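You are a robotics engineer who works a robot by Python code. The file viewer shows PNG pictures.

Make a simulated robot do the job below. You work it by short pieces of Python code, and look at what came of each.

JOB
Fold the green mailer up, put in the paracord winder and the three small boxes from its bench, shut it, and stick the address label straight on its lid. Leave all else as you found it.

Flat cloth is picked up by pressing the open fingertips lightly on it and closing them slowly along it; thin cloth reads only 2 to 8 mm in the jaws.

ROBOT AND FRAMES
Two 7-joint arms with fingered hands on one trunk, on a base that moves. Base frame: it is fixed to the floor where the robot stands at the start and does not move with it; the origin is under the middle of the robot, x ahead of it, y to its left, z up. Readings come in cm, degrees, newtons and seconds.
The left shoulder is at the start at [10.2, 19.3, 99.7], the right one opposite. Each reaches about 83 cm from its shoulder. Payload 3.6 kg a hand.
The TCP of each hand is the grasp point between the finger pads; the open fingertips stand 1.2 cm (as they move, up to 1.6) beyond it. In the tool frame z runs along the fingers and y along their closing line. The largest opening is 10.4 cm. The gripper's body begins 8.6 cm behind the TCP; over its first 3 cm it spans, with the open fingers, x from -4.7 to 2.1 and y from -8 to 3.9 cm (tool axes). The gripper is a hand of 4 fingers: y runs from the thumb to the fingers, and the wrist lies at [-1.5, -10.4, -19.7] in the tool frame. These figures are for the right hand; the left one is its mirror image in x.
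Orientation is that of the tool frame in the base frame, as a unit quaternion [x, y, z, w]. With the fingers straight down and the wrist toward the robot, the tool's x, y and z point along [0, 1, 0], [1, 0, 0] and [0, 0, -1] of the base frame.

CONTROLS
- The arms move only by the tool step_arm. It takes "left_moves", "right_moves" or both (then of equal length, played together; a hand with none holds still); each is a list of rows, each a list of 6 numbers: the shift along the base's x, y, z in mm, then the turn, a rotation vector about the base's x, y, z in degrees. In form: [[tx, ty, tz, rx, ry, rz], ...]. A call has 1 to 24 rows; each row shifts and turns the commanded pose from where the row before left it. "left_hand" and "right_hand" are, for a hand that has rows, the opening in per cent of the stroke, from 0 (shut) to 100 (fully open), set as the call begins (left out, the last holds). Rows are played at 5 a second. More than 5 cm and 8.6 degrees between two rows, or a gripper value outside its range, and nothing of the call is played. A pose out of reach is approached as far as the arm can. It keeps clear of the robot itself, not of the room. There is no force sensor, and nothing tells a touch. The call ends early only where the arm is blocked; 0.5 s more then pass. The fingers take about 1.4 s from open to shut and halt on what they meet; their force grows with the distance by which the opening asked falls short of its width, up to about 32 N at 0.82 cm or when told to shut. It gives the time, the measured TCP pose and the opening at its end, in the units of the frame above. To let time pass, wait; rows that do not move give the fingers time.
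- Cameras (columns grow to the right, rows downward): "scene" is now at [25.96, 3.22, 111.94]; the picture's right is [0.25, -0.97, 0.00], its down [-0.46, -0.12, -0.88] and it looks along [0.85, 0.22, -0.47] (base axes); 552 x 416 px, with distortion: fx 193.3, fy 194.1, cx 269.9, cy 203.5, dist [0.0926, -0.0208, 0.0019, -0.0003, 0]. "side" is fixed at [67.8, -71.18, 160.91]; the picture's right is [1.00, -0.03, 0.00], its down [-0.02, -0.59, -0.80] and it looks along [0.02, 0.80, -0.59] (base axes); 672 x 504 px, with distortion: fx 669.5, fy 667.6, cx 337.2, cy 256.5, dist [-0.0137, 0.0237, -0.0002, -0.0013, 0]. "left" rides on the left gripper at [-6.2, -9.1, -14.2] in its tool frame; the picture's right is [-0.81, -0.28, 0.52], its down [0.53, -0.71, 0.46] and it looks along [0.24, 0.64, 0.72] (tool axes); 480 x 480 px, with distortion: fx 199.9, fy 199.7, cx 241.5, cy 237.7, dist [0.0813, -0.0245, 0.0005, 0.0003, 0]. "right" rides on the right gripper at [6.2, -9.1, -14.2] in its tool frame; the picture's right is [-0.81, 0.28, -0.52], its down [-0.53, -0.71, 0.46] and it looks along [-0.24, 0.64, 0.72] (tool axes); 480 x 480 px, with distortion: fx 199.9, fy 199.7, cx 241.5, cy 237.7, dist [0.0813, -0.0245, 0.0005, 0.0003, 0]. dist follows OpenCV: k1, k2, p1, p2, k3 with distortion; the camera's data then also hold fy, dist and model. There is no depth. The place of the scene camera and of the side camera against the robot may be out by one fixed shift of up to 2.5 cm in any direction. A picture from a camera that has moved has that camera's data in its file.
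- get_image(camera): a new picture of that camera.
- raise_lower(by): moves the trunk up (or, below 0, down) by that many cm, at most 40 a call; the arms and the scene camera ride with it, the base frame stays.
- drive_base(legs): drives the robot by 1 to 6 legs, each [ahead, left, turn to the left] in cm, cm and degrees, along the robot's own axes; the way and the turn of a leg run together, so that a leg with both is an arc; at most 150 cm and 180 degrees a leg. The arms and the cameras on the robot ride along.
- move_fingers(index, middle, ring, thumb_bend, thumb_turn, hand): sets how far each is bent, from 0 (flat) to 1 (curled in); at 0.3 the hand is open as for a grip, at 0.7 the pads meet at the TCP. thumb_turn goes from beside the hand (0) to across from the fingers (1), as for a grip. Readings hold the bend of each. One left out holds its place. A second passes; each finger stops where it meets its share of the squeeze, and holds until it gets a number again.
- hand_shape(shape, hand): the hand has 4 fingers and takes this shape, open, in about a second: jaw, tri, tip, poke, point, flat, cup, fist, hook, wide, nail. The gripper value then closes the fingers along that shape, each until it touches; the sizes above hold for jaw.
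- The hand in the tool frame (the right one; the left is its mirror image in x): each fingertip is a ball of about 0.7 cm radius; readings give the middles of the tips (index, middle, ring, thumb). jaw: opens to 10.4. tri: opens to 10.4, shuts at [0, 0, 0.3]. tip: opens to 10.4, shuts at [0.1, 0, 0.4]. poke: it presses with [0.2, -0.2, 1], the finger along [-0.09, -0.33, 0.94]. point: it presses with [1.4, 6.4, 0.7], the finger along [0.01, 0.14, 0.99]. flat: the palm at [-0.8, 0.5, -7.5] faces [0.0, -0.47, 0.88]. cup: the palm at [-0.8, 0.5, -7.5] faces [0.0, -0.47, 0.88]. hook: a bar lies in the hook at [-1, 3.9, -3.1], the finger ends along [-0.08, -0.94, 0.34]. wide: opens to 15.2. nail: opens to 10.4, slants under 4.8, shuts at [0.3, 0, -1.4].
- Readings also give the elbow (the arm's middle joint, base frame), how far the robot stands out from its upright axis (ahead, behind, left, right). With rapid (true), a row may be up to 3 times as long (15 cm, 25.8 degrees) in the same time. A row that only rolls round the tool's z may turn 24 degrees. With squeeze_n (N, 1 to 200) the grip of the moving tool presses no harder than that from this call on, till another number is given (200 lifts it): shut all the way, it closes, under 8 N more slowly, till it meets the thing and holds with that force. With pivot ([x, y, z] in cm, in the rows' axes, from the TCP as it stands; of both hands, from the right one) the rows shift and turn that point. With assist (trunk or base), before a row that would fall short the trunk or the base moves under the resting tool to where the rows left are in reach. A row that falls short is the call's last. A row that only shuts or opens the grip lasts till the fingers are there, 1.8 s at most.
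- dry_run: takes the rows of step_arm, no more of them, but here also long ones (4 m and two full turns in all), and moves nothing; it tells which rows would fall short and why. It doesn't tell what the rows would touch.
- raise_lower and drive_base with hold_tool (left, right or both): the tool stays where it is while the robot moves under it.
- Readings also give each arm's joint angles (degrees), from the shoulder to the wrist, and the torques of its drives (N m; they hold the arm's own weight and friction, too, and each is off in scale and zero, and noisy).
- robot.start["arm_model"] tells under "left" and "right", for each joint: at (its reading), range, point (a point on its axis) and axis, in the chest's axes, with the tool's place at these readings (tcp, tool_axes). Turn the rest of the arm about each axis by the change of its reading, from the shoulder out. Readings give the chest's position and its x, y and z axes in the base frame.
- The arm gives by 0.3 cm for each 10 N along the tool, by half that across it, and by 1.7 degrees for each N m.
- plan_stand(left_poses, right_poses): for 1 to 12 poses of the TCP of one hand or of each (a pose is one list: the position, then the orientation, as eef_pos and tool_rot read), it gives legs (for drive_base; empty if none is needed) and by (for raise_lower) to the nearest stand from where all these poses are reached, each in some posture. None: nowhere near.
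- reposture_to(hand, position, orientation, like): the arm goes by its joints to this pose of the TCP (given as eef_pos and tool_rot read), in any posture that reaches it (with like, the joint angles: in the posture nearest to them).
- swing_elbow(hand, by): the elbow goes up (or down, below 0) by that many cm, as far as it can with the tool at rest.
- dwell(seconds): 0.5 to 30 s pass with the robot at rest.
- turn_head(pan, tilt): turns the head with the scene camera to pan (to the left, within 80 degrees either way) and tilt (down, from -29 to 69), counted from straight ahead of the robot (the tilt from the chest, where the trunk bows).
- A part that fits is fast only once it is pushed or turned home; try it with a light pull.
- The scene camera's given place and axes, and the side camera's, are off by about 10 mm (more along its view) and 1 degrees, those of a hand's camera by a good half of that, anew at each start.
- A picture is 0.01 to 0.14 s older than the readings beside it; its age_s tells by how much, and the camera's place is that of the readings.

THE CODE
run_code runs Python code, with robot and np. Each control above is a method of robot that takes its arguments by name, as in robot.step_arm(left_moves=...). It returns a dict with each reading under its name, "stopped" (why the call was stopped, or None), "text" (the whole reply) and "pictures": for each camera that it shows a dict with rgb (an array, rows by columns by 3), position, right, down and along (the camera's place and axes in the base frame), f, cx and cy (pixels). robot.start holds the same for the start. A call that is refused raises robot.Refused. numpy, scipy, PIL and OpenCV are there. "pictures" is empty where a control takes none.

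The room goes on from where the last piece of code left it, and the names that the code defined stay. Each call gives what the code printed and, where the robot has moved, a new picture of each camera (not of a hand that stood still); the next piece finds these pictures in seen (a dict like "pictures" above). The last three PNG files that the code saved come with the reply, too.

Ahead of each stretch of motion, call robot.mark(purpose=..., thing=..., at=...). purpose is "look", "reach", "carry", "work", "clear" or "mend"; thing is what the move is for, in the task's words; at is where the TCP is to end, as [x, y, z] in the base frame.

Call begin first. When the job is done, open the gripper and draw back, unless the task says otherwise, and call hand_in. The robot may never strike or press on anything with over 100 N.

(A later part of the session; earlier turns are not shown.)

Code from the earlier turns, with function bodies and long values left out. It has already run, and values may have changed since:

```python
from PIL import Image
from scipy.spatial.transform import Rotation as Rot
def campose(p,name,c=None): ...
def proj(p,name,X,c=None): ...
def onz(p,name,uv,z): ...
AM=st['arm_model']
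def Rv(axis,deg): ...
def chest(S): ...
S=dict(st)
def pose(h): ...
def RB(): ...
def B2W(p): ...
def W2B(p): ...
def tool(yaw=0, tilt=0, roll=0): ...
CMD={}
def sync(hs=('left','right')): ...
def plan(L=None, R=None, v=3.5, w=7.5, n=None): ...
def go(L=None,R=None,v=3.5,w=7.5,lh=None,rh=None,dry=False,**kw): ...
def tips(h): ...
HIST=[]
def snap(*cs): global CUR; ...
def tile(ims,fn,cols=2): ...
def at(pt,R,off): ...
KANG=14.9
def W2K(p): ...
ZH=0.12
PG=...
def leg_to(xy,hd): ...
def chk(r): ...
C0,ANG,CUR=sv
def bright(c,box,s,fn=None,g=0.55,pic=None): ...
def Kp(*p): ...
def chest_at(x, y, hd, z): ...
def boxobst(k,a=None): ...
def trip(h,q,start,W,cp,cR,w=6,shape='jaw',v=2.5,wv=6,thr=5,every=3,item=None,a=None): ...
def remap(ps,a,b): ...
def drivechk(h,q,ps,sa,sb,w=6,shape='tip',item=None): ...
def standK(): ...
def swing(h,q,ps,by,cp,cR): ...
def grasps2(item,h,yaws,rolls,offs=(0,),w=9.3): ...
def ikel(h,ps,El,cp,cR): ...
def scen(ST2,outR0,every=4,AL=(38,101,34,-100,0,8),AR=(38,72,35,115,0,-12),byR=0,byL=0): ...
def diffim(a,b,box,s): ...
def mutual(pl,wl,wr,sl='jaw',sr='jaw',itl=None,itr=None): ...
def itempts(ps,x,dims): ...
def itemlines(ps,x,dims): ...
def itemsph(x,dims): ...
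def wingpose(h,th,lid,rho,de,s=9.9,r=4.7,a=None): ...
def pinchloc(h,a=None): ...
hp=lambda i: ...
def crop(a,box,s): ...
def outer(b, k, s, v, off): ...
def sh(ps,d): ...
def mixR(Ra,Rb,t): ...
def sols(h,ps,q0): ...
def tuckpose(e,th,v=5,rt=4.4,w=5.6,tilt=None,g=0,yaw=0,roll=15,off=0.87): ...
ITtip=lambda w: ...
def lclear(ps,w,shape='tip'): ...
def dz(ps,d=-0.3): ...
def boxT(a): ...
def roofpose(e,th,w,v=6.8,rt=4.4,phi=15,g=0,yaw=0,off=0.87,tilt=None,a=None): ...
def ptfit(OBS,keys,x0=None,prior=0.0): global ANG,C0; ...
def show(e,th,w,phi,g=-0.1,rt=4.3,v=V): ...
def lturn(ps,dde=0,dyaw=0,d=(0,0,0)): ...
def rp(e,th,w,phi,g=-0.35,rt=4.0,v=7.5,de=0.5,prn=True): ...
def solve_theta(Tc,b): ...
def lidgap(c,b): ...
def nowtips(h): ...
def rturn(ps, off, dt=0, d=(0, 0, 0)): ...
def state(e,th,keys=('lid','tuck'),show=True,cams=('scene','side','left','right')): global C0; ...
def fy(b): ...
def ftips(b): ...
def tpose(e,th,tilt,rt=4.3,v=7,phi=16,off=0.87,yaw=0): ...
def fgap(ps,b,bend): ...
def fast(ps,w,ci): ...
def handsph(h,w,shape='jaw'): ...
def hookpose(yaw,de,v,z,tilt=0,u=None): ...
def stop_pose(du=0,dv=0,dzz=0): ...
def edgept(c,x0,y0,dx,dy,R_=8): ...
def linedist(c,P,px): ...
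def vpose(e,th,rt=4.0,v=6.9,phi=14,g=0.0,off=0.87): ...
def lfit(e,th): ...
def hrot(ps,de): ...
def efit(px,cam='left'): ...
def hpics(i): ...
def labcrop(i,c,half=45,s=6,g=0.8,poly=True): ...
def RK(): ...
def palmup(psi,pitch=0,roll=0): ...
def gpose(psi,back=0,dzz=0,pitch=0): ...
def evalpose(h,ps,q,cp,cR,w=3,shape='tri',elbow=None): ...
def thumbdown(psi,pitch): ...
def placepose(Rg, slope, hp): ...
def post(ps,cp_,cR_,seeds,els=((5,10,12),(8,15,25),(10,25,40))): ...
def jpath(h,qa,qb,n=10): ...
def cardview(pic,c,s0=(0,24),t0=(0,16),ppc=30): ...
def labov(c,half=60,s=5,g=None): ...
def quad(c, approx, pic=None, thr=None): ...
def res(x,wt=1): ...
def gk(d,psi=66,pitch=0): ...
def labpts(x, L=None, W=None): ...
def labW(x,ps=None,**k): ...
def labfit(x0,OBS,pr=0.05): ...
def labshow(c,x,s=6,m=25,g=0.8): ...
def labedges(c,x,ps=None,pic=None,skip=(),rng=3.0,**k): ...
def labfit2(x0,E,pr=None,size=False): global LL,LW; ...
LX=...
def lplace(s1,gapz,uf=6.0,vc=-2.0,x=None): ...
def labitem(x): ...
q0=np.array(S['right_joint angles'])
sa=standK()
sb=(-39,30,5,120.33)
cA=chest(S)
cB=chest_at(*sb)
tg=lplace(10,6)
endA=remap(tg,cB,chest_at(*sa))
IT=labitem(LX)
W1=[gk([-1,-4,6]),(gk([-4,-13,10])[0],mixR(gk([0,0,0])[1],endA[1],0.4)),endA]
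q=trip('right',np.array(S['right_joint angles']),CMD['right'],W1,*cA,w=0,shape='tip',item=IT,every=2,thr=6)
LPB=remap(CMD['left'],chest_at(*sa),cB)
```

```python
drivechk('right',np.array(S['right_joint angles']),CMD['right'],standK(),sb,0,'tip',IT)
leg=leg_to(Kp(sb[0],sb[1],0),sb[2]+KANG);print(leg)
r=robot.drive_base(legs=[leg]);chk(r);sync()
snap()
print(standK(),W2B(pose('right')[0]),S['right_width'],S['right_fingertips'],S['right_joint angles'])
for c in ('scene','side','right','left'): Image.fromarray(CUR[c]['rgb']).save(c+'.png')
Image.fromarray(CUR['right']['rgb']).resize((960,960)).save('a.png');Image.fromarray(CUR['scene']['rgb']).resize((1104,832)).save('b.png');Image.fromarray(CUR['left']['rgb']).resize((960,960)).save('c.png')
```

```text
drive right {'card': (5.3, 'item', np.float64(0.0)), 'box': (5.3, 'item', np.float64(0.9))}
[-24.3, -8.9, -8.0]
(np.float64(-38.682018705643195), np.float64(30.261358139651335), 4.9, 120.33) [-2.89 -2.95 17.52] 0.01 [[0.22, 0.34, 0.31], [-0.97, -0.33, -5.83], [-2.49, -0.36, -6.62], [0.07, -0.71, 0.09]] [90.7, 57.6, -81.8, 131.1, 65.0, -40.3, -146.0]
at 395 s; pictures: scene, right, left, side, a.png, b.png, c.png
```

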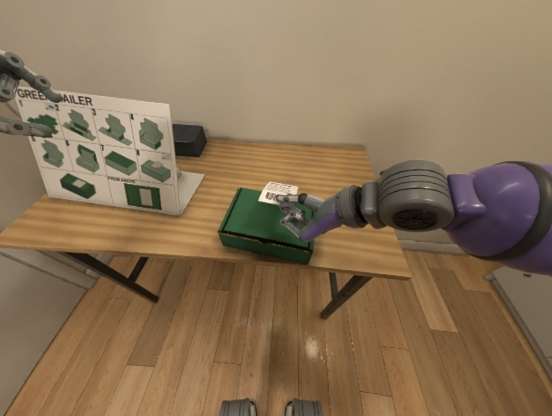

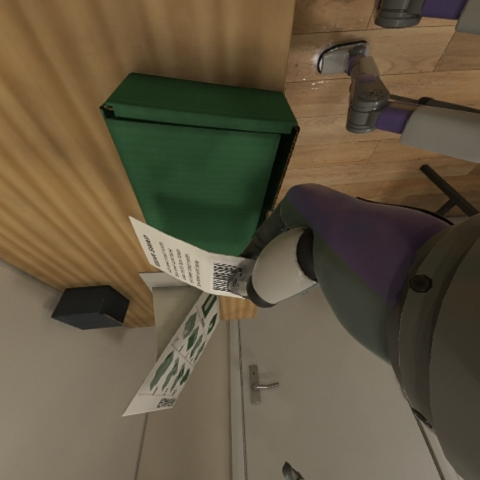

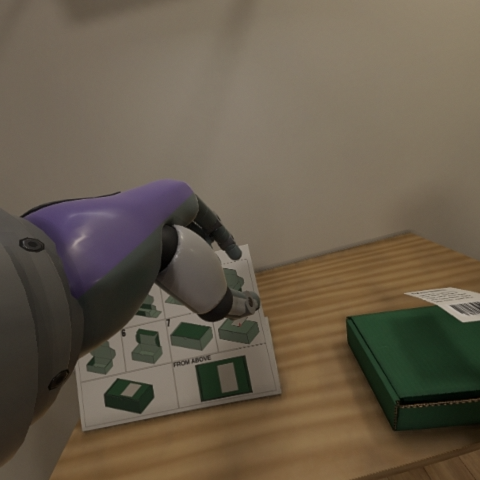

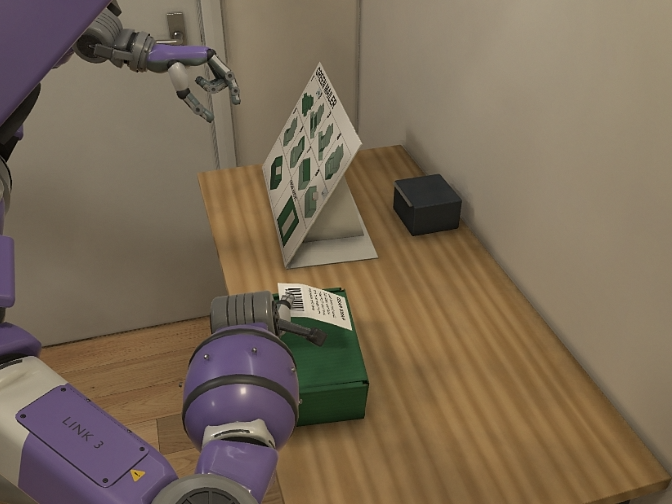

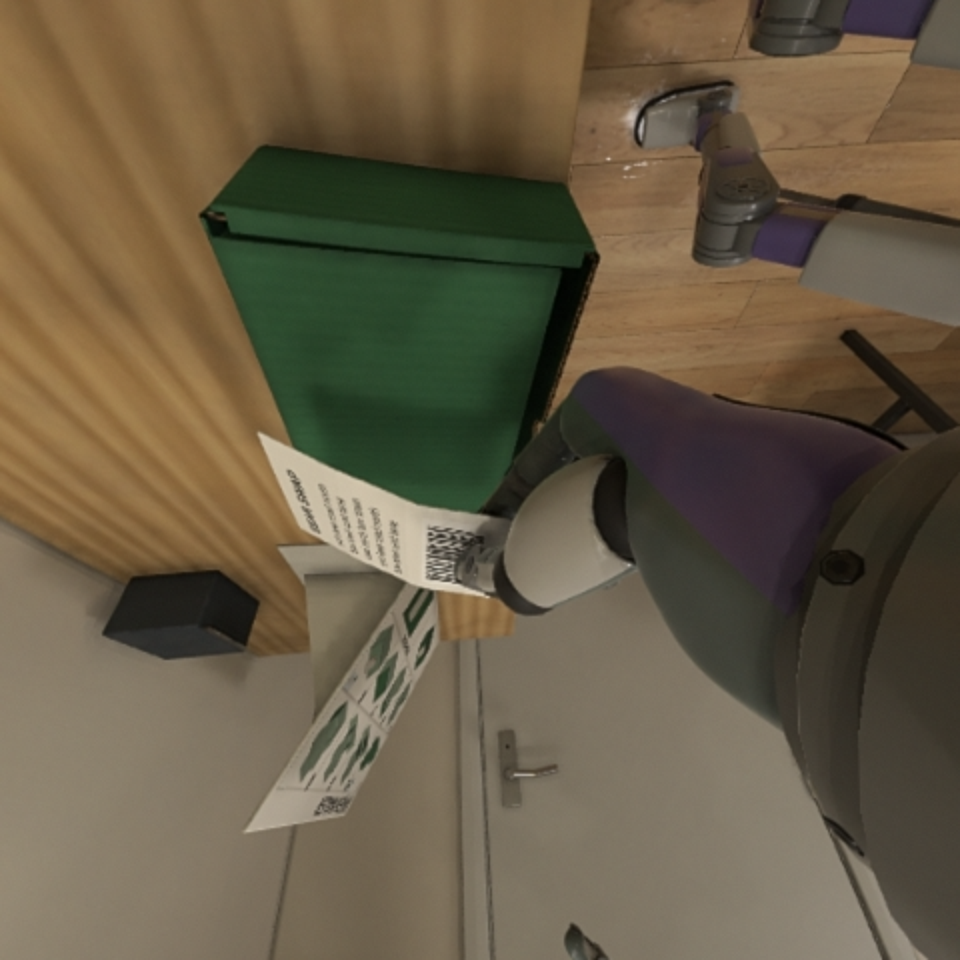

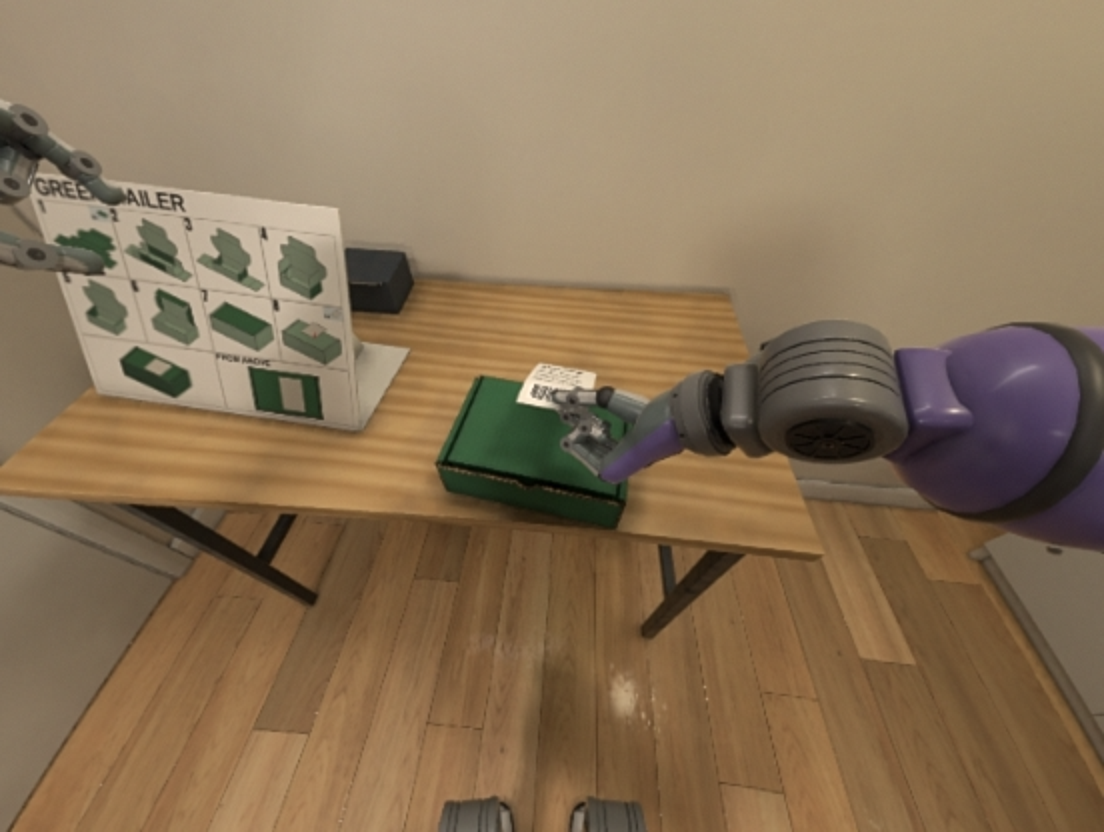

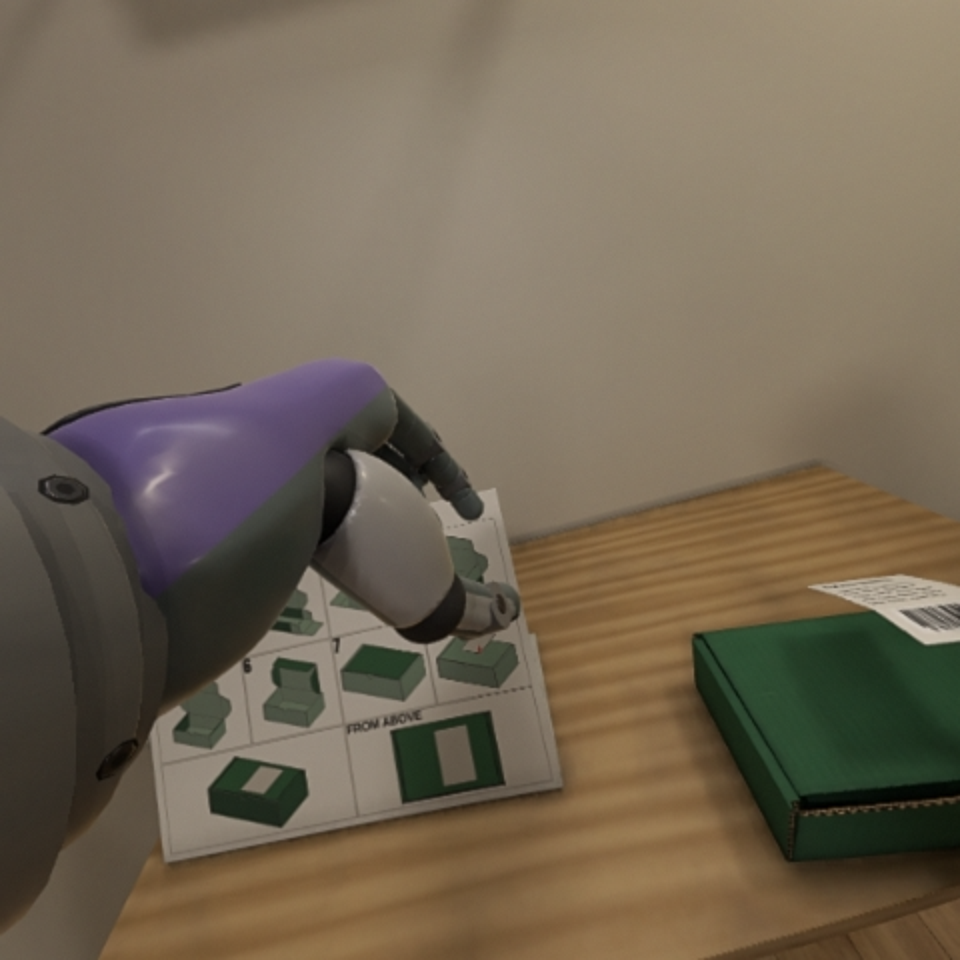

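```python
print({k:np.round(v,2).tolist() for k,v in PG.items() if k in('lid','base','B','F','oR','sR','oL','sL')},ZH)
bright('right',(90,60,310,290),4.5,'a.png',0.55)
bright('left',(330,270,480,440),6,'b.png',0.55)
bright('scene',(205,170,330,275),8,'c.png',0.6)
```

```text
{'base': [[-7.4, -11.5], [-7.4, 11.5], [7.4, 11.5], [7.4, -11.5]], 'F': [[-7.4, -11.2], [-14.6, -11.2], [-14.6, -1.0], [-13.6, 0.0], [-14.6, 1.0], [-14.6, 11.2], [-7.4, 11.2]], 'B': [[7.4, -11.2], [14.65, -11.2], [14.65, 11.2], [7.4, 11.2]], 'lid': [[14.65, -10.45], [29.0, -10.45], [29.0, 10.45], [14.65, 10.45]], 'oL': [[-7.4, 11.5], [-7.4, 18.85], [7.4, 18.85], [7.4, 11.5]], 'sL': [[-7.1, 18.85], [-7.1, 19.5], [7.1, 19.5], [7.1, 18.85]], 'oR': [[-7.4, -11.5], [-7.4, -18.85], [7.4, -18.85], [7.4, -11.5]], 'sR': [[-7.1, -18.85], [-7.1, -19.5], [7.1, -19.5], [7.1, -18.85]]} 0.12
at 395 s; pictures: a.png, b.png, c.png
```

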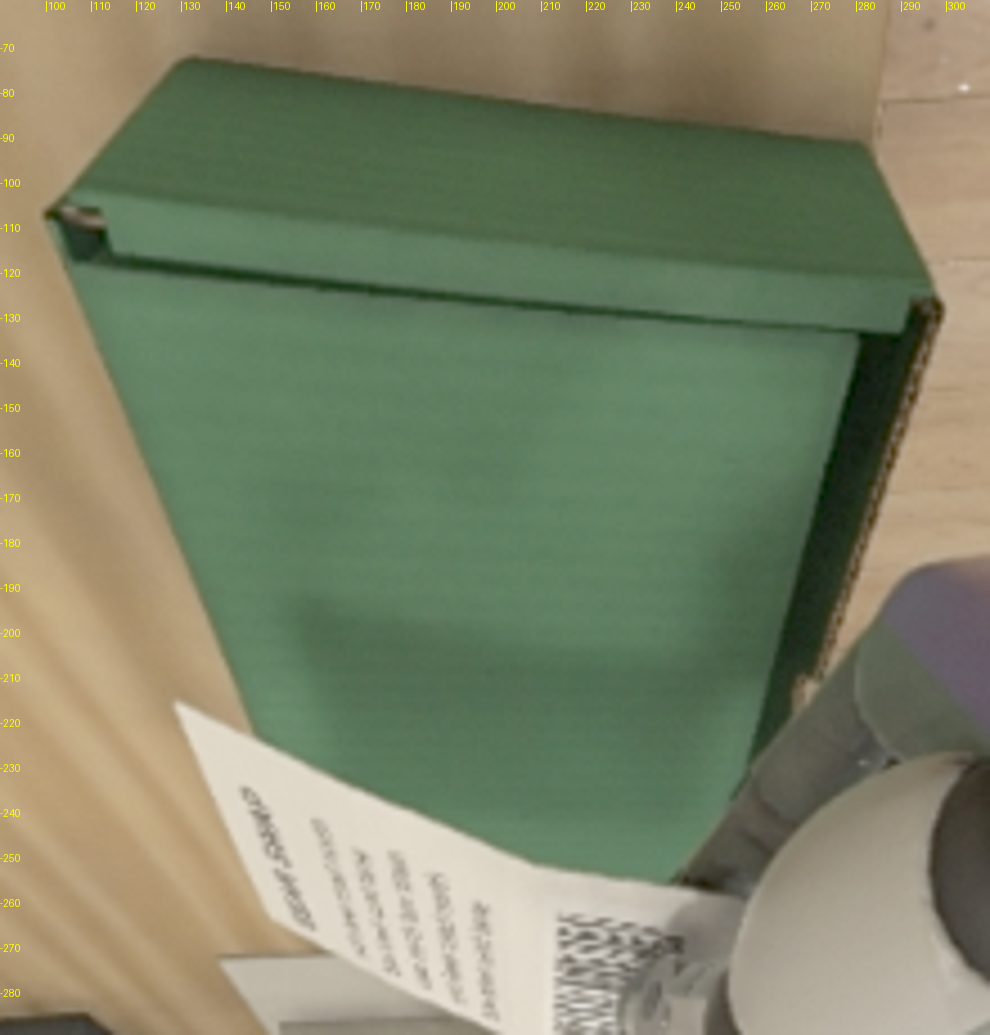

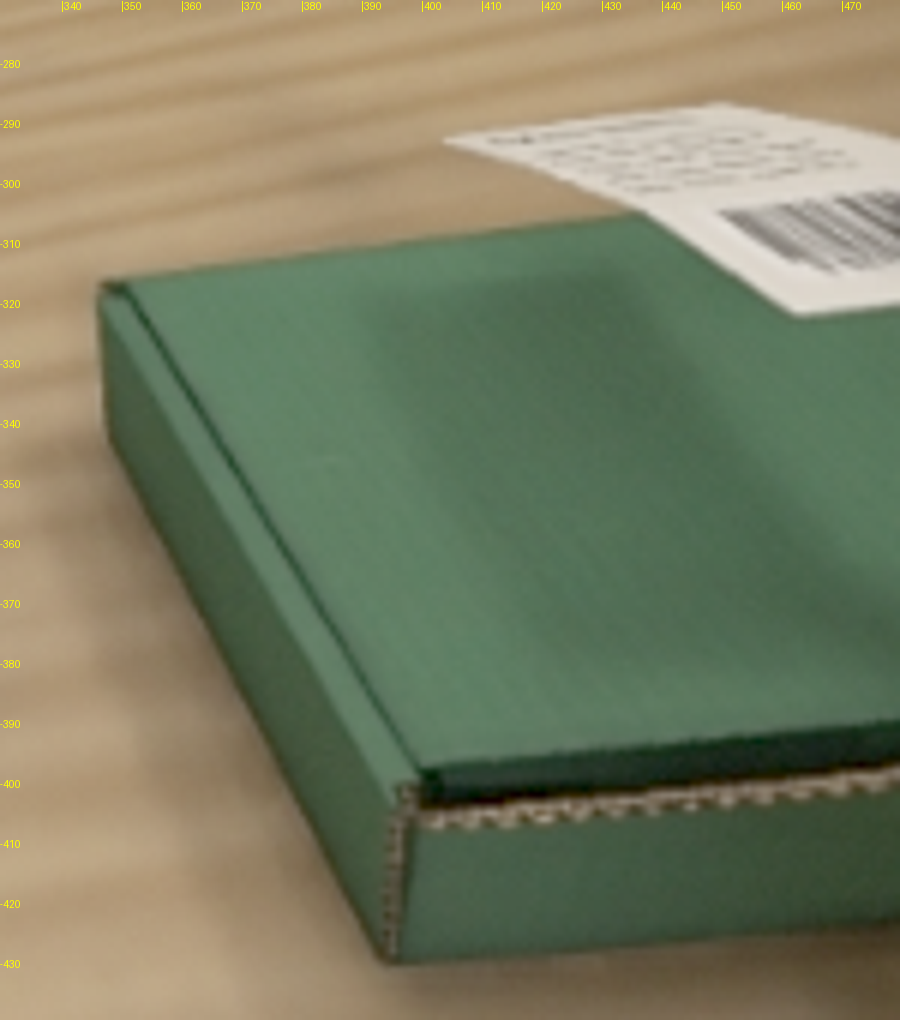

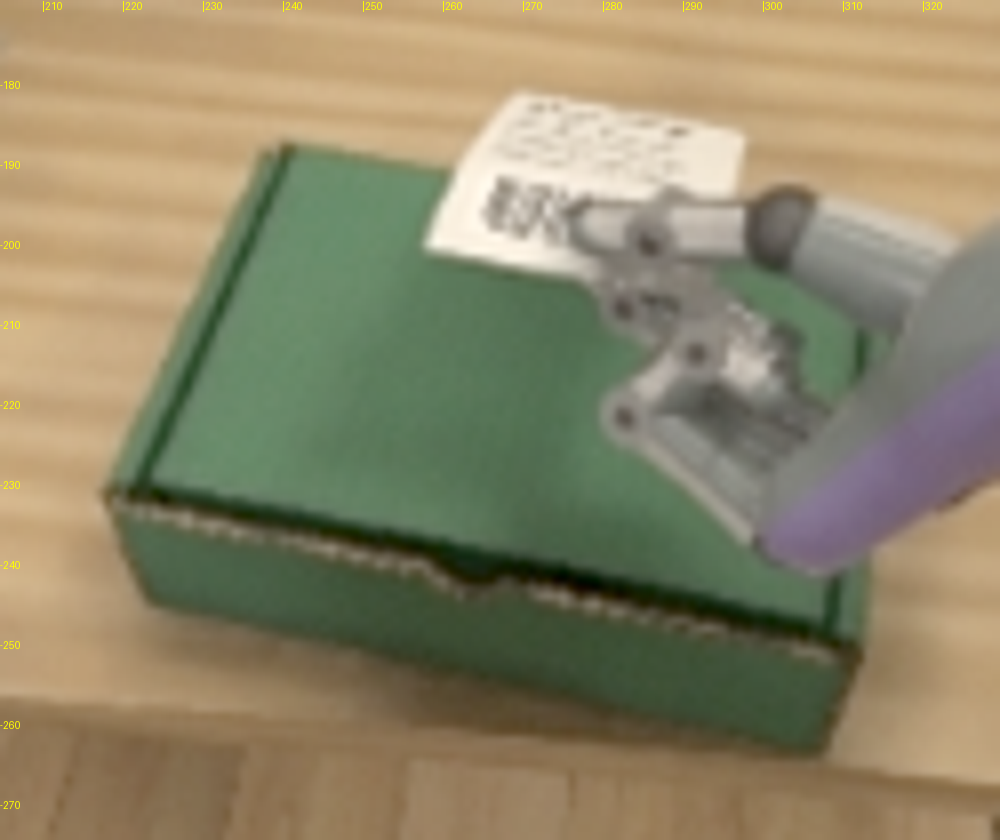

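```python
print(W2B(onz(CUR['right'],'right',np.array([[106,118.5],[280.5,134],[147,223],[256,230],[126,170],[268,180]]),79.95+7.5)).round(2))
print(W2B(onz(CUR['left'],'left',np.array([[351,316],[436,304.8],[400,397.3],[479,389.5]]),79.95+7.5)).round(2))
print(W2B(onz(CUR['scene'],'scene',np.array([[241,187.5],[223.3,229.5],[307.5,247.3],[260,190.5]]),79.95+7.5)).round(2))
print(W2B(onz(CUR['right'],'right',np.array([[130.5,71.5],[281.5,90.5]]),79.95)).round(2))
print(W2B(onz(CUR['left'],'left',np.array([[347.5,343],[394,430],[479,423]]),79.95)).round(2))
print(W2B(onz(CUR['scene'],'scene',np.array([[223,245],[307,264]]),79.95)).round(2))
for it in range(2):
    LX=labfit2(LX,labedges('right',LX,skip=[((0,0),(0,1))]),size=False)
print(W2B(labW(LX).reshape(-1,3)).round(2))
tile([labshow('left',LX),labshow('side',LX,9),labshow('scene',LX,9),labshow('right',LX,4)],'a.png',2)
```

```text
[[  7.97 -10.21   7.5 ]
 [ -6.31 -10.54   7.5 ]
 [  7.88   2.1    7.5 ]
 [ -6.59   2.81   7.5 ]
 [  7.97  -5.62   7.5 ]
 [ -6.34  -5.7    7.5 ]]
[[ 7.92 10.38  7.5 ]
 [ 8.11 -5.47  7.5 ]
 [-6.76 10.48  7.5 ]
 [-6.66  0.37  7.5 ]]
[[  7.83  10.54   7.5 ]
 [ -6.85  10.13   7.5 ]
 [ -6.79 -10.77   7.5 ]
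 [  7.98   4.75   7.5 ]]
[[  7.6  -11.32   0.  ]
 [ -7.5  -11.54   0.  ]]
[[ 7.47 11.6   0.  ]
 [-7.31 11.3   0.  ]
 [-7.33 -0.59  0.  ]]
[[ -7.51  11.4    0.  ]
 [ -7.47 -11.8    0.  ]]
[  0.42  -0.08  -3.07  -1.54 -10.27   1.57  17.1    3.59  11.01   7.63] 39 rms 0.59
[ 0.41 -0.08 -3.07 -1.53 -9.97  1.62 16.52  3.41 11.01  7.63] 44 rms 0.18
[[-3.79 -5.89 17.83]
 [-3.76  1.74 17.87]
 [-0.18 -5.9  17.17]
 [-0.15  1.73 17.22]
 [ 3.09 -5.9  15.52]
 [ 3.12  1.73 15.57]
 [ 6.27 -5.9  13.68]
 [ 6.3   1.73 13.72]]
at 395 s; pictures: a.png
```

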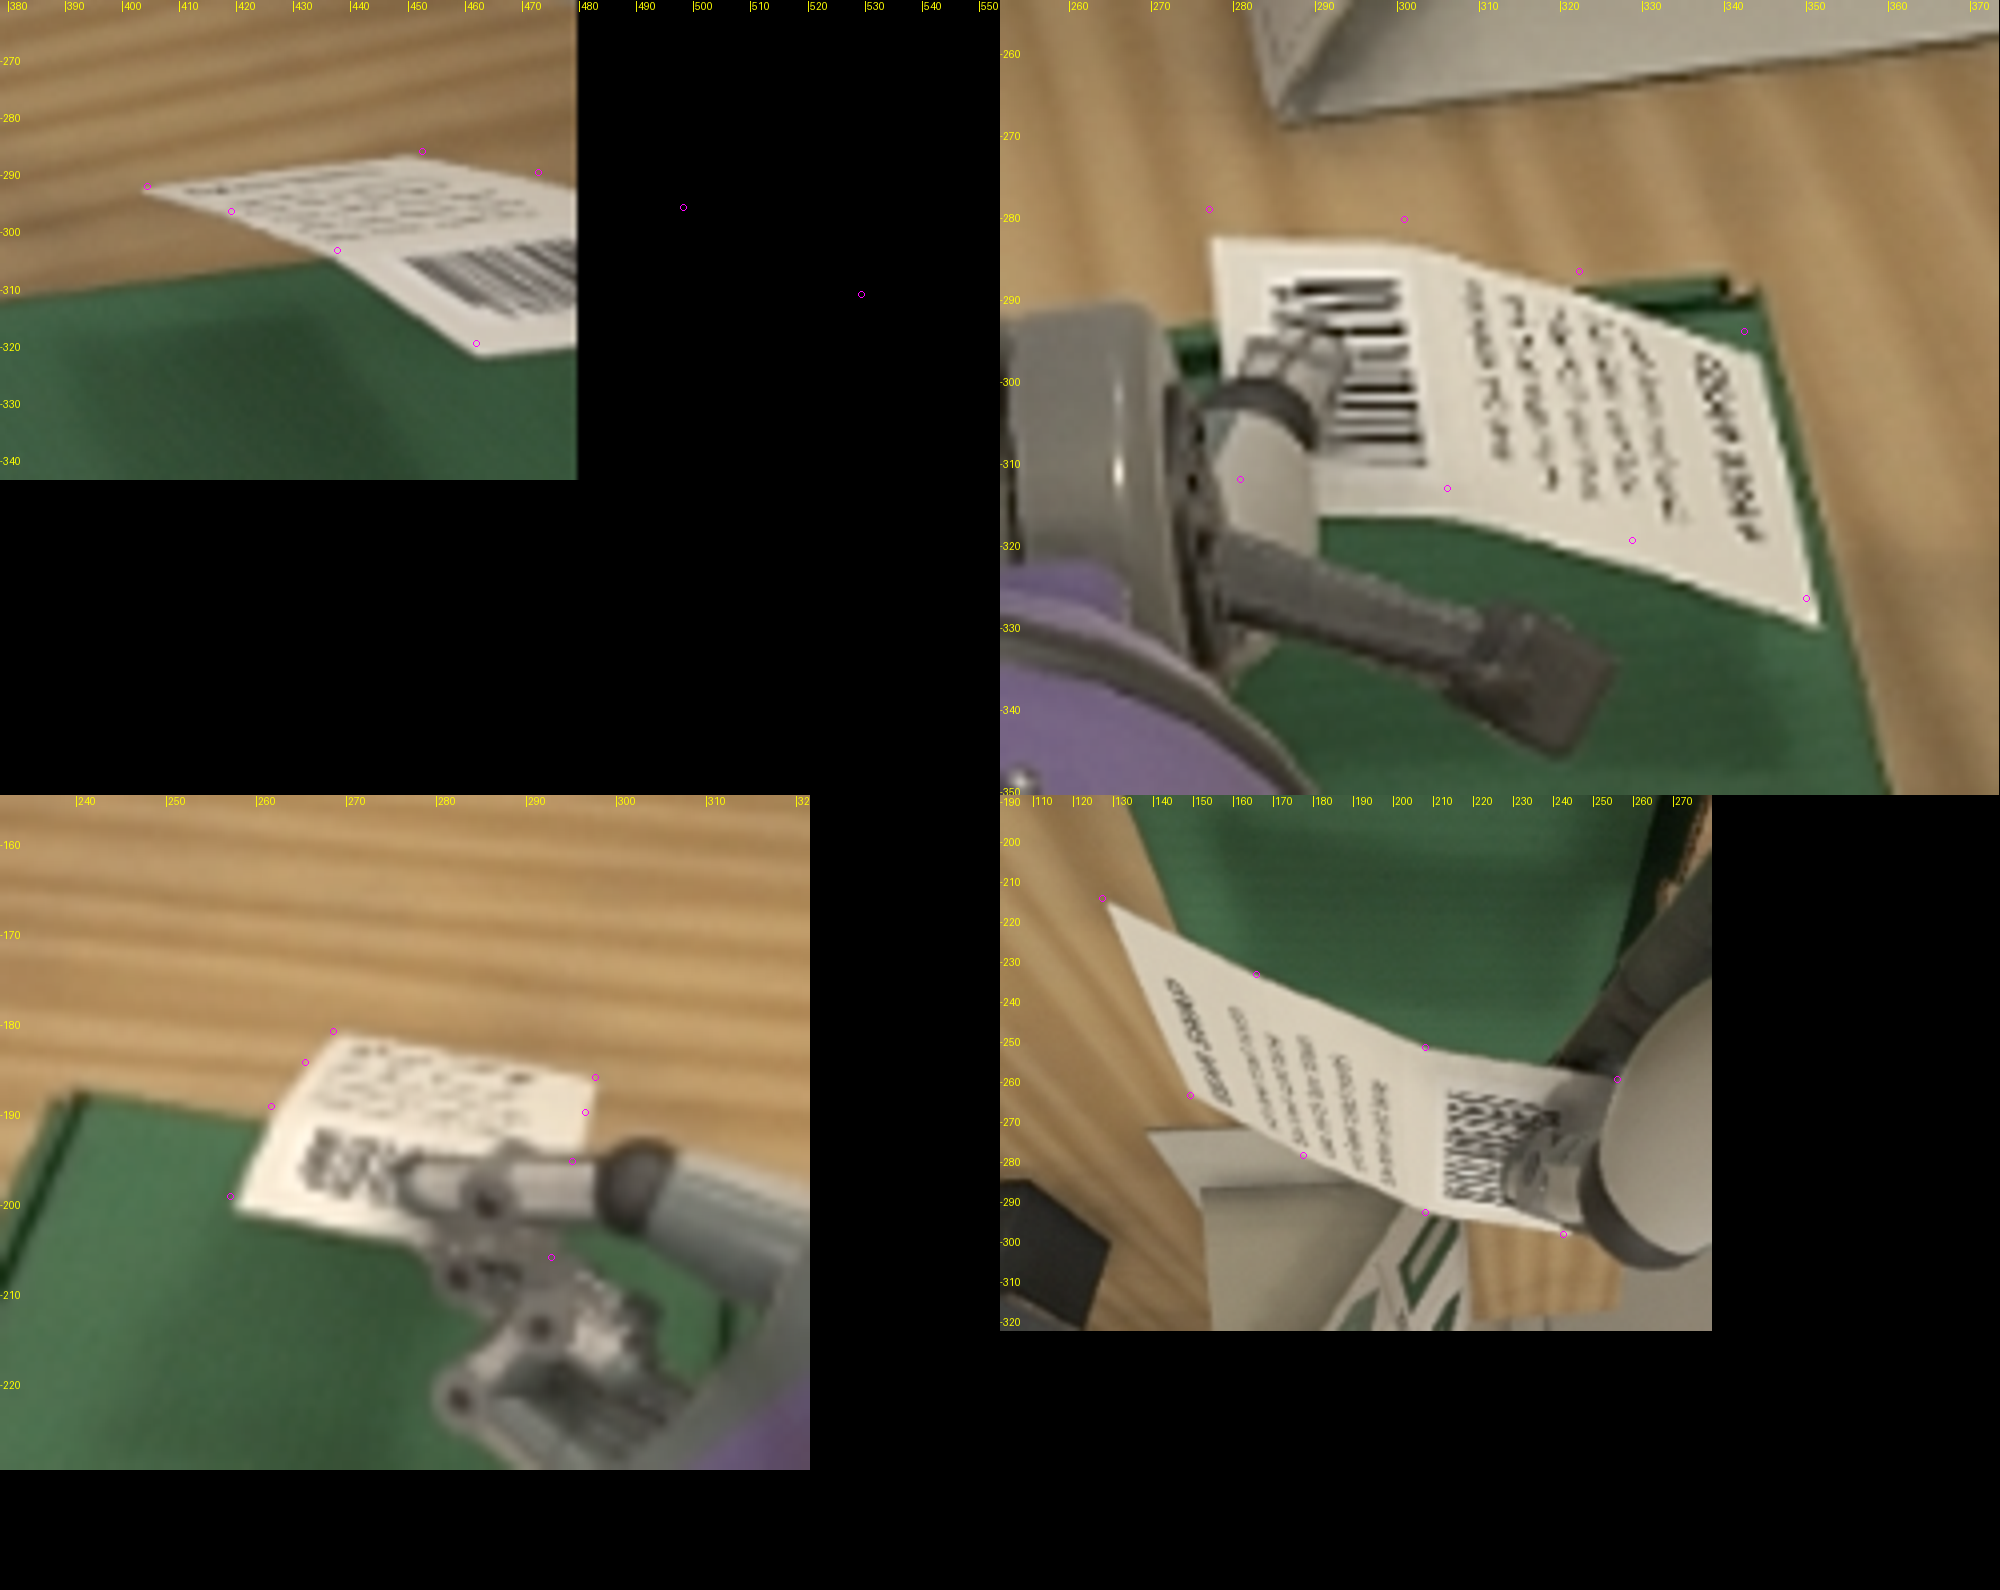

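```python
import cv2
def cardrect(pic,c,a0=0,a1=1,b0=0,b1=1,px=1000,gam=0.7):
    P00=Kp(15.6,103.5,0);P10=Kp(12,62.2,0);P01=Kp(30.6,103.3,26.2);
    a=np.linspace(a0,a1,px);b=np.linspace(b1,b0,int(px*(b1-b0)*30.3/((a1-a0)*41.5)));A_,B_=np.meshgrid(a,b)
    X=P00+A_[...,None]*(P10-P00)+B_[...,None]*(P01-P00);uv=proj(pic,c,X.reshape(-1,3)).reshape(*A_.shape,2).astype(np.float32)
    im=cv2.remap(pic['rgb'],uv[...,0],uv[...,1],cv2.INTER_CUBIC);return Image.fromarray((255*(im/255.)**gam).astype(np.uint8))
cardrect(CUR['left'],'left',0,1.02,-0.02,0.62,1300).save('a.png')
# sharpest earlier views of the lower right of the card
best=[]
for i in range(len(HIST)):
    for c,pic in hpics(i).items():
        if c=='side': continue
        X=Kp(13,72,4.5)[None]+[[0,0,0]];X=np.array([Kp(15,72,4.5),Kp(15.2,75,4.5),Kp(16.5,72,7.1)]);t,R_=campose(pic,c);Y=(X-t)@R_
        if (Y[:,2]<5).any(): continue
        uv=proj(pic,c,X);H,Wd=pic['rgb'].shape[:2]
        if uv.min()<20 or uv[:,0].max()>Wd-20 or uv[:,1].max()>H-20 or np.hypot(Y[0,0],Y[0,1])>1.3*Y[0,2]: continue
        best.append((abs(np.cross(uv[1]-uv[0],uv[2]-uv[0])),i,c))
best.sort(reverse=True);print(best[:12])
tile([cardrect(hpics(i)[c],c,0.45,1.02,-0.02,0.6,480) for _,i,c in best[:24:3]],'b.png',4)
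```

```text
[(np.float64(2465.1442291815815), 77, 'left'), (np.float64(1298.7666219604848), 78, 'left'), (np.float64(981.1323656904199), 73, 'left'), (np.float64(980.9394144107291), 72, 'left'), (np.float64(643.2905966315018), 71, 'left'), (np.float64(629.6009926574775), 132, 'right'), (np.float64(530.6631958540244), 75, 'left'), (np.float64(530.6631958540244), 74, 'left'), (np.float64(523.4885194051478), 80, 'left'), (np.float64(522.9294051347538), 81, 'left'), (np.float64(479.9623541320219), 94, 'left'), (np.float64(478.19292306477513), 95, 'left')]
at 395 s; pictures: a.png, b.png
```

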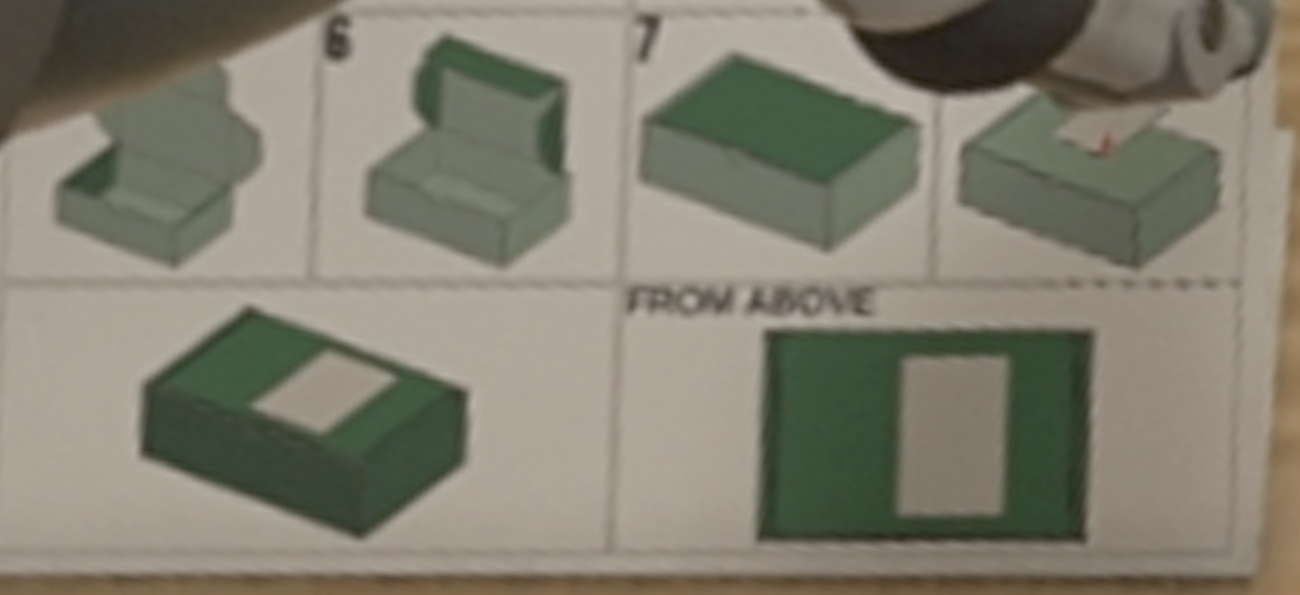

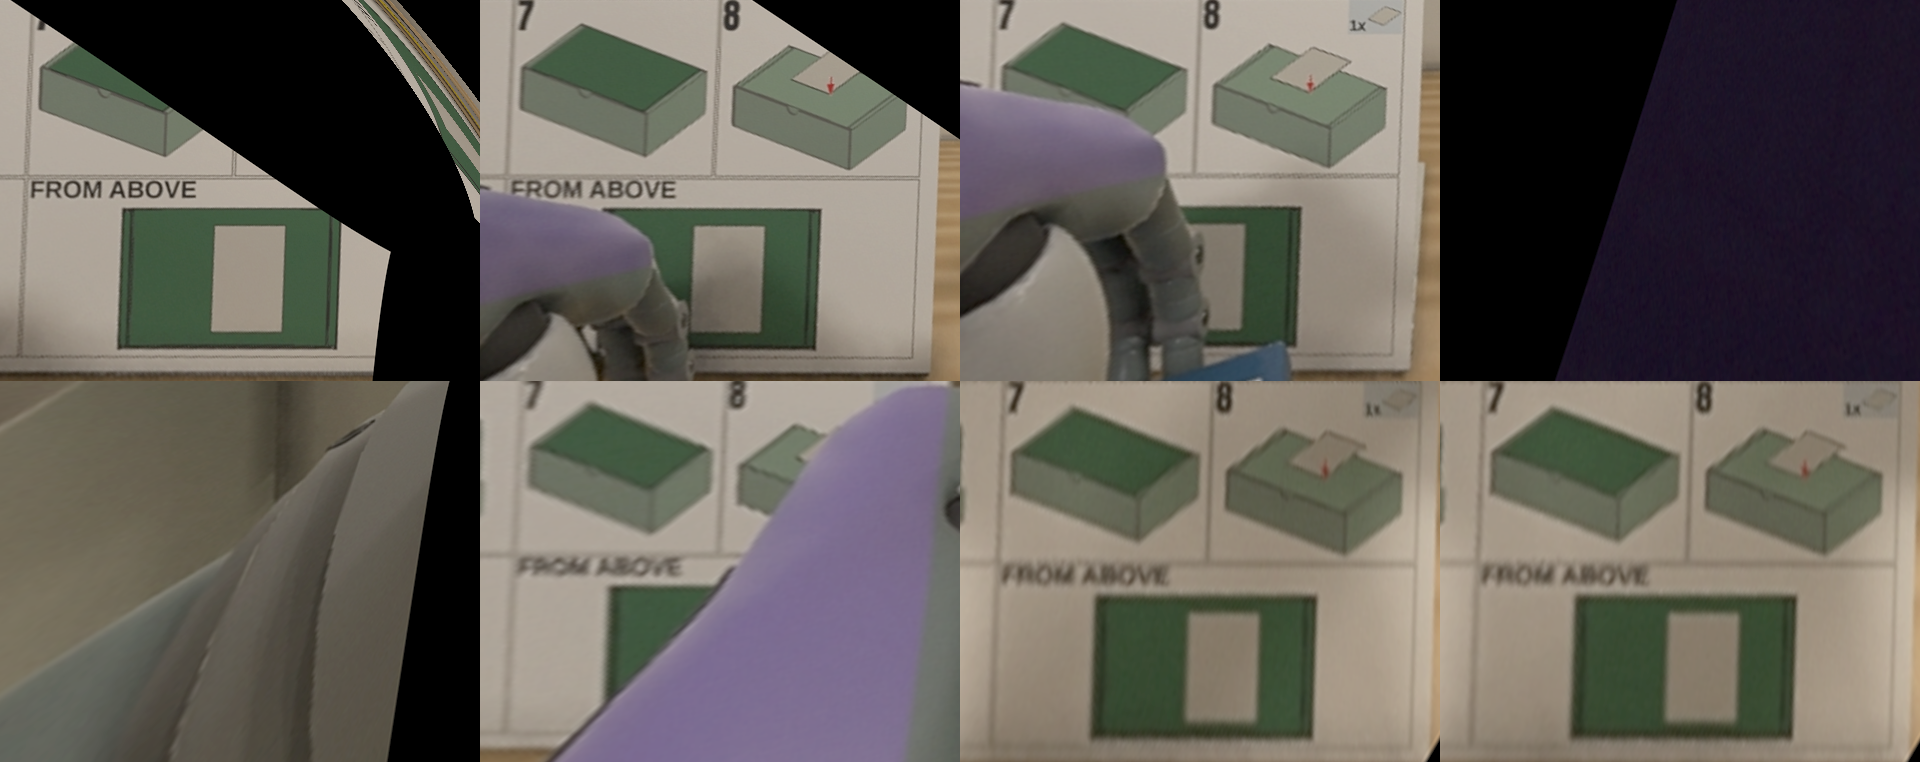

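```python
ANG=6.83+0.7
cp,cR=chest(S)
LT=np.array(S['left_fingertips']);LM=(LT[0]+LT[3])/2;print(LM,AM['left']['range'])
def lpress(u,z,v=-2.0,yaw=-90,tilt=1.5): return at([u,v,z],tool(yaw,tilt,0),LM)
for s1 in (10,12):
    ps=lplace(s1,0.15,6.5,-1.9);n,c,r_=handsph('right',0,'tip');d=boxobst(W2K(ps[0]+c@ps[1].T))-r_;print(s1,W2B(ps[0]).round(2),d.min().round(2),n[d.argmin()],W2B(labW(LX,ps).mean(1)).round(1).tolist())
ps=lplace(11,0.15,6.5,-1.9)
for yaw in (-90,-80):
    pp=lpress(4.8,8.3,yaw=yaw);print(W2B(pp[0]+LT@pp[1].T).round(2))
    WL=[lpress(2,24,8,yaw=yaw+10),dz(pp,5)]
    ql=trip('left',np.array(S['left_joint angles']),CMD['left'],WL+[pp,lpress(-3.5,8.3,yaw=yaw)],cp,cR,w=3.6,shape='tip',every=3,thr=6)
    print(mutual({'left':[pp],'right':[ps]},3.6,2,'tip','tip'),mutual(plan(WL,[lplace(11,1.2,6.5,-1.9)],3.0,6),3.6,0,'tip','tip',itr=IT))
```

```text
[-0.01 -0.05  0.37] [[-66.0, 170.0], [-23.0, 147.0], [-147.0, 147.0], [2.0, 144.0], [-164.0, 164.0], [-115.0, 115.0], [-172.0, 172.0]]
10 [-2.68 -2.77 11.44] 0.59 idx [[-3.6, -1.9, 11.8], [0.0, -1.9, 11.1], [3.3, -1.9, 9.5], [6.5, -1.9, 7.7]]
12 [-2.54 -2.77 11.75] 1.02 idx [[-3.4, -1.9, 12.1], [0.2, -1.9, 11.3], [3.4, -1.9, 9.6], [6.5, -1.9, 7.7]]
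[[ 4.8  -4.58  8.3 ]
 [ 5.59 -1.53 13.41]
 [ 7.33 -1.28 14.18]
 [ 4.8   0.58  8.3 ]]
0 [ 3. 62. 35.] [ 79 106 -44 130 100 -25  26]  el [-41.  80.  45.] 
3 [ 5. 58. 33.] [ 80  92 -42 124 106 -37   6]  el [-35.  81.  41.] 
6 [ 7. 54. 31.] [ 84  76 -42 117 106 -52  -7]  el [-28.  81.  36.] 
9 [ 9. 50. 29.] [ 90  62 -47 109 105 -65 -19]  el [-21.  78.  34.] 
12 [10. 47. 27.] [ 95  49 -52  99 104 -75 -31]  el [-15.  74.  33.] 
15 [12. 43. 24.] [100  36 -57  87 103 -85 -44]  el [-10.  69.  34.] 
18 [13. 38. 19.] [ 97  28 -61  82  99 -81 -49]  el [-8. 65. 31.] 
21 [14. 32. 14.] [ 94  19 -65  73  96 -78 -56]  el [-6. 60. 29.] box/idxtip:5.2
24 [12. 33.  9.] [ 88  22 -66  78  94 -73 -57]  el [-8. 61. 27.] box/idxtip:0.2
27 [ 5. 33.  9.] [ 84  30 -67  96  91 -70 -47]  el [-11.  66.  26.] box/idxtip:0.3
worst {'box': (0.2, 'idxtip', 23)}
(4.6, 0, 'idx', 'thumb') (1.7, 20, 'idxtip', 'item')
[[ 5.24 -4.54  8.3 ]
 [ 5.5  -1.4  13.41]
 [ 7.16 -0.85 14.18]
 [ 4.36  0.54  8.3 ]]
0 [ 3. 62. 35.] [ 78 106 -43 130  99 -26  27]  el [-41.  80.  45.] 
3 [ 5. 57. 33.] [ 79  89 -40 124 101 -40  10]  el [-34.  81.  40.] 
6 [ 7. 53. 30.] [ 85  72 -42 117 100 -55  -3]  el [-26.  80.  35.] 
9 [ 9. 49. 28.] [ 91  57 -48 108  99 -68 -15]  el [-19.  76.  34.] 
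12 [11. 44. 25.] [ 97  43 -54  97  98 -77 -28]  el [-12.  72.  33.] 
15 [13. 39. 21.] [ 96  33 -59  90  95 -77 -35]  el [-9. 67. 32.] 
18 [13. 34. 16.] [ 93  25 -63  83  92 -74 -41]  el [-8. 63. 29.] 
21 [14. 32.  9.] [ 88  21 -66  77  89 -69 -48]  el [-8. 61. 27.] box/idxtip:0.2
24 [ 7. 33.  9.] [ 84  30 -66  96  86 -66 -38]  el [-11.  66.  25.] box/idxtip:0.3
25 [ 5. 33.  9.] [ 82  33 -67 101  84 -66 -35]  el [-12.  67.  25.] box/idxtip:0.3
worst {'box': (0.2, 'idxtip', 21)}
(4.8, 0, 'thbase', 'thtip') (1.6, 18, 'thtip', 'item')
at 395 s; pictures: none, as the robot has not moved
```

```python
pp=lpress(4.9,8.3)
WL=[lpress(0,25,11,yaw=-72),dz(pp,4)];WR=[lplace(11,2.5,6.5,-1.85),lplace(11,0.7,6.5,-1.85)]
print(mutual(plan(WL,WR,3.0,6),3.6,0,'tip','tip',itr=IT))
trip('left',np.array(S['left_joint angles']),CMD['left'],WL,cp,cR,w=3.6,shape='tip',every=0,thr=8)
robot.mark(purpose='carry',thing='address label',at=[float(x) for x in lplace(11,0.1,6.5,-1.85)[0].round(1)])
go(L=WL,R=WR,v=[3.2,2.2],w=6)
snap()
print(W2B(pose('right')[0]),tips('left').round(2),S['right_fingertips'])
for it in range(2):
    LX=labfit2(LX,labedges('right',LX,skip=[((0,0),(0,1))]),size=False)
print(W2B(labW(LX).reshape(-1,3)).round(2))
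labshow('left',LX,m=60).save('a.png');labshow('side',LX,9).save('b.png');labshow('right',LX,m=60).save('c.png')
```

```text
(1.4, 20, 'idxtip', 'item')
worst {'box': (4.2, 'idxtip', 21)}
[-2.31 -2.62 11.97] [[ 4.88 -4.38 12.24]
 [ 5.68 -1.34 17.36]
 [ 7.41 -1.09 18.13]
 [ 4.88  0.77 12.26]] [[0.22, 0.34, 0.31], [-0.97, -0.33, -5.83], [-2.49, -0.36, -6.62], [0.07, -0.71, 0.09]]
[ 0.23 -0.04 -2.99 -1.14 -9.67  1.1  16.49  2.98 11.01  7.63] 38 rms 0.16
[ 0.26 -0.05 -2.98 -1.09 -9.39  1.32 16.45  2.76 11.01  7.63] 41 rms 0.18
[[-3.29 -5.42 12.3 ]
 [-3.26  2.21 12.38]
 [ 0.31 -5.43 11.58]
 [ 0.34  2.2  11.66]
 [ 3.55 -5.43  9.87]
 [ 3.59  2.21  9.96]
 [ 6.71 -5.42  8.01]
 [ 6.75  2.22  8.09]]
at 401 s; pictures: scene, right, left, side, a.png, b.png, c.png
```

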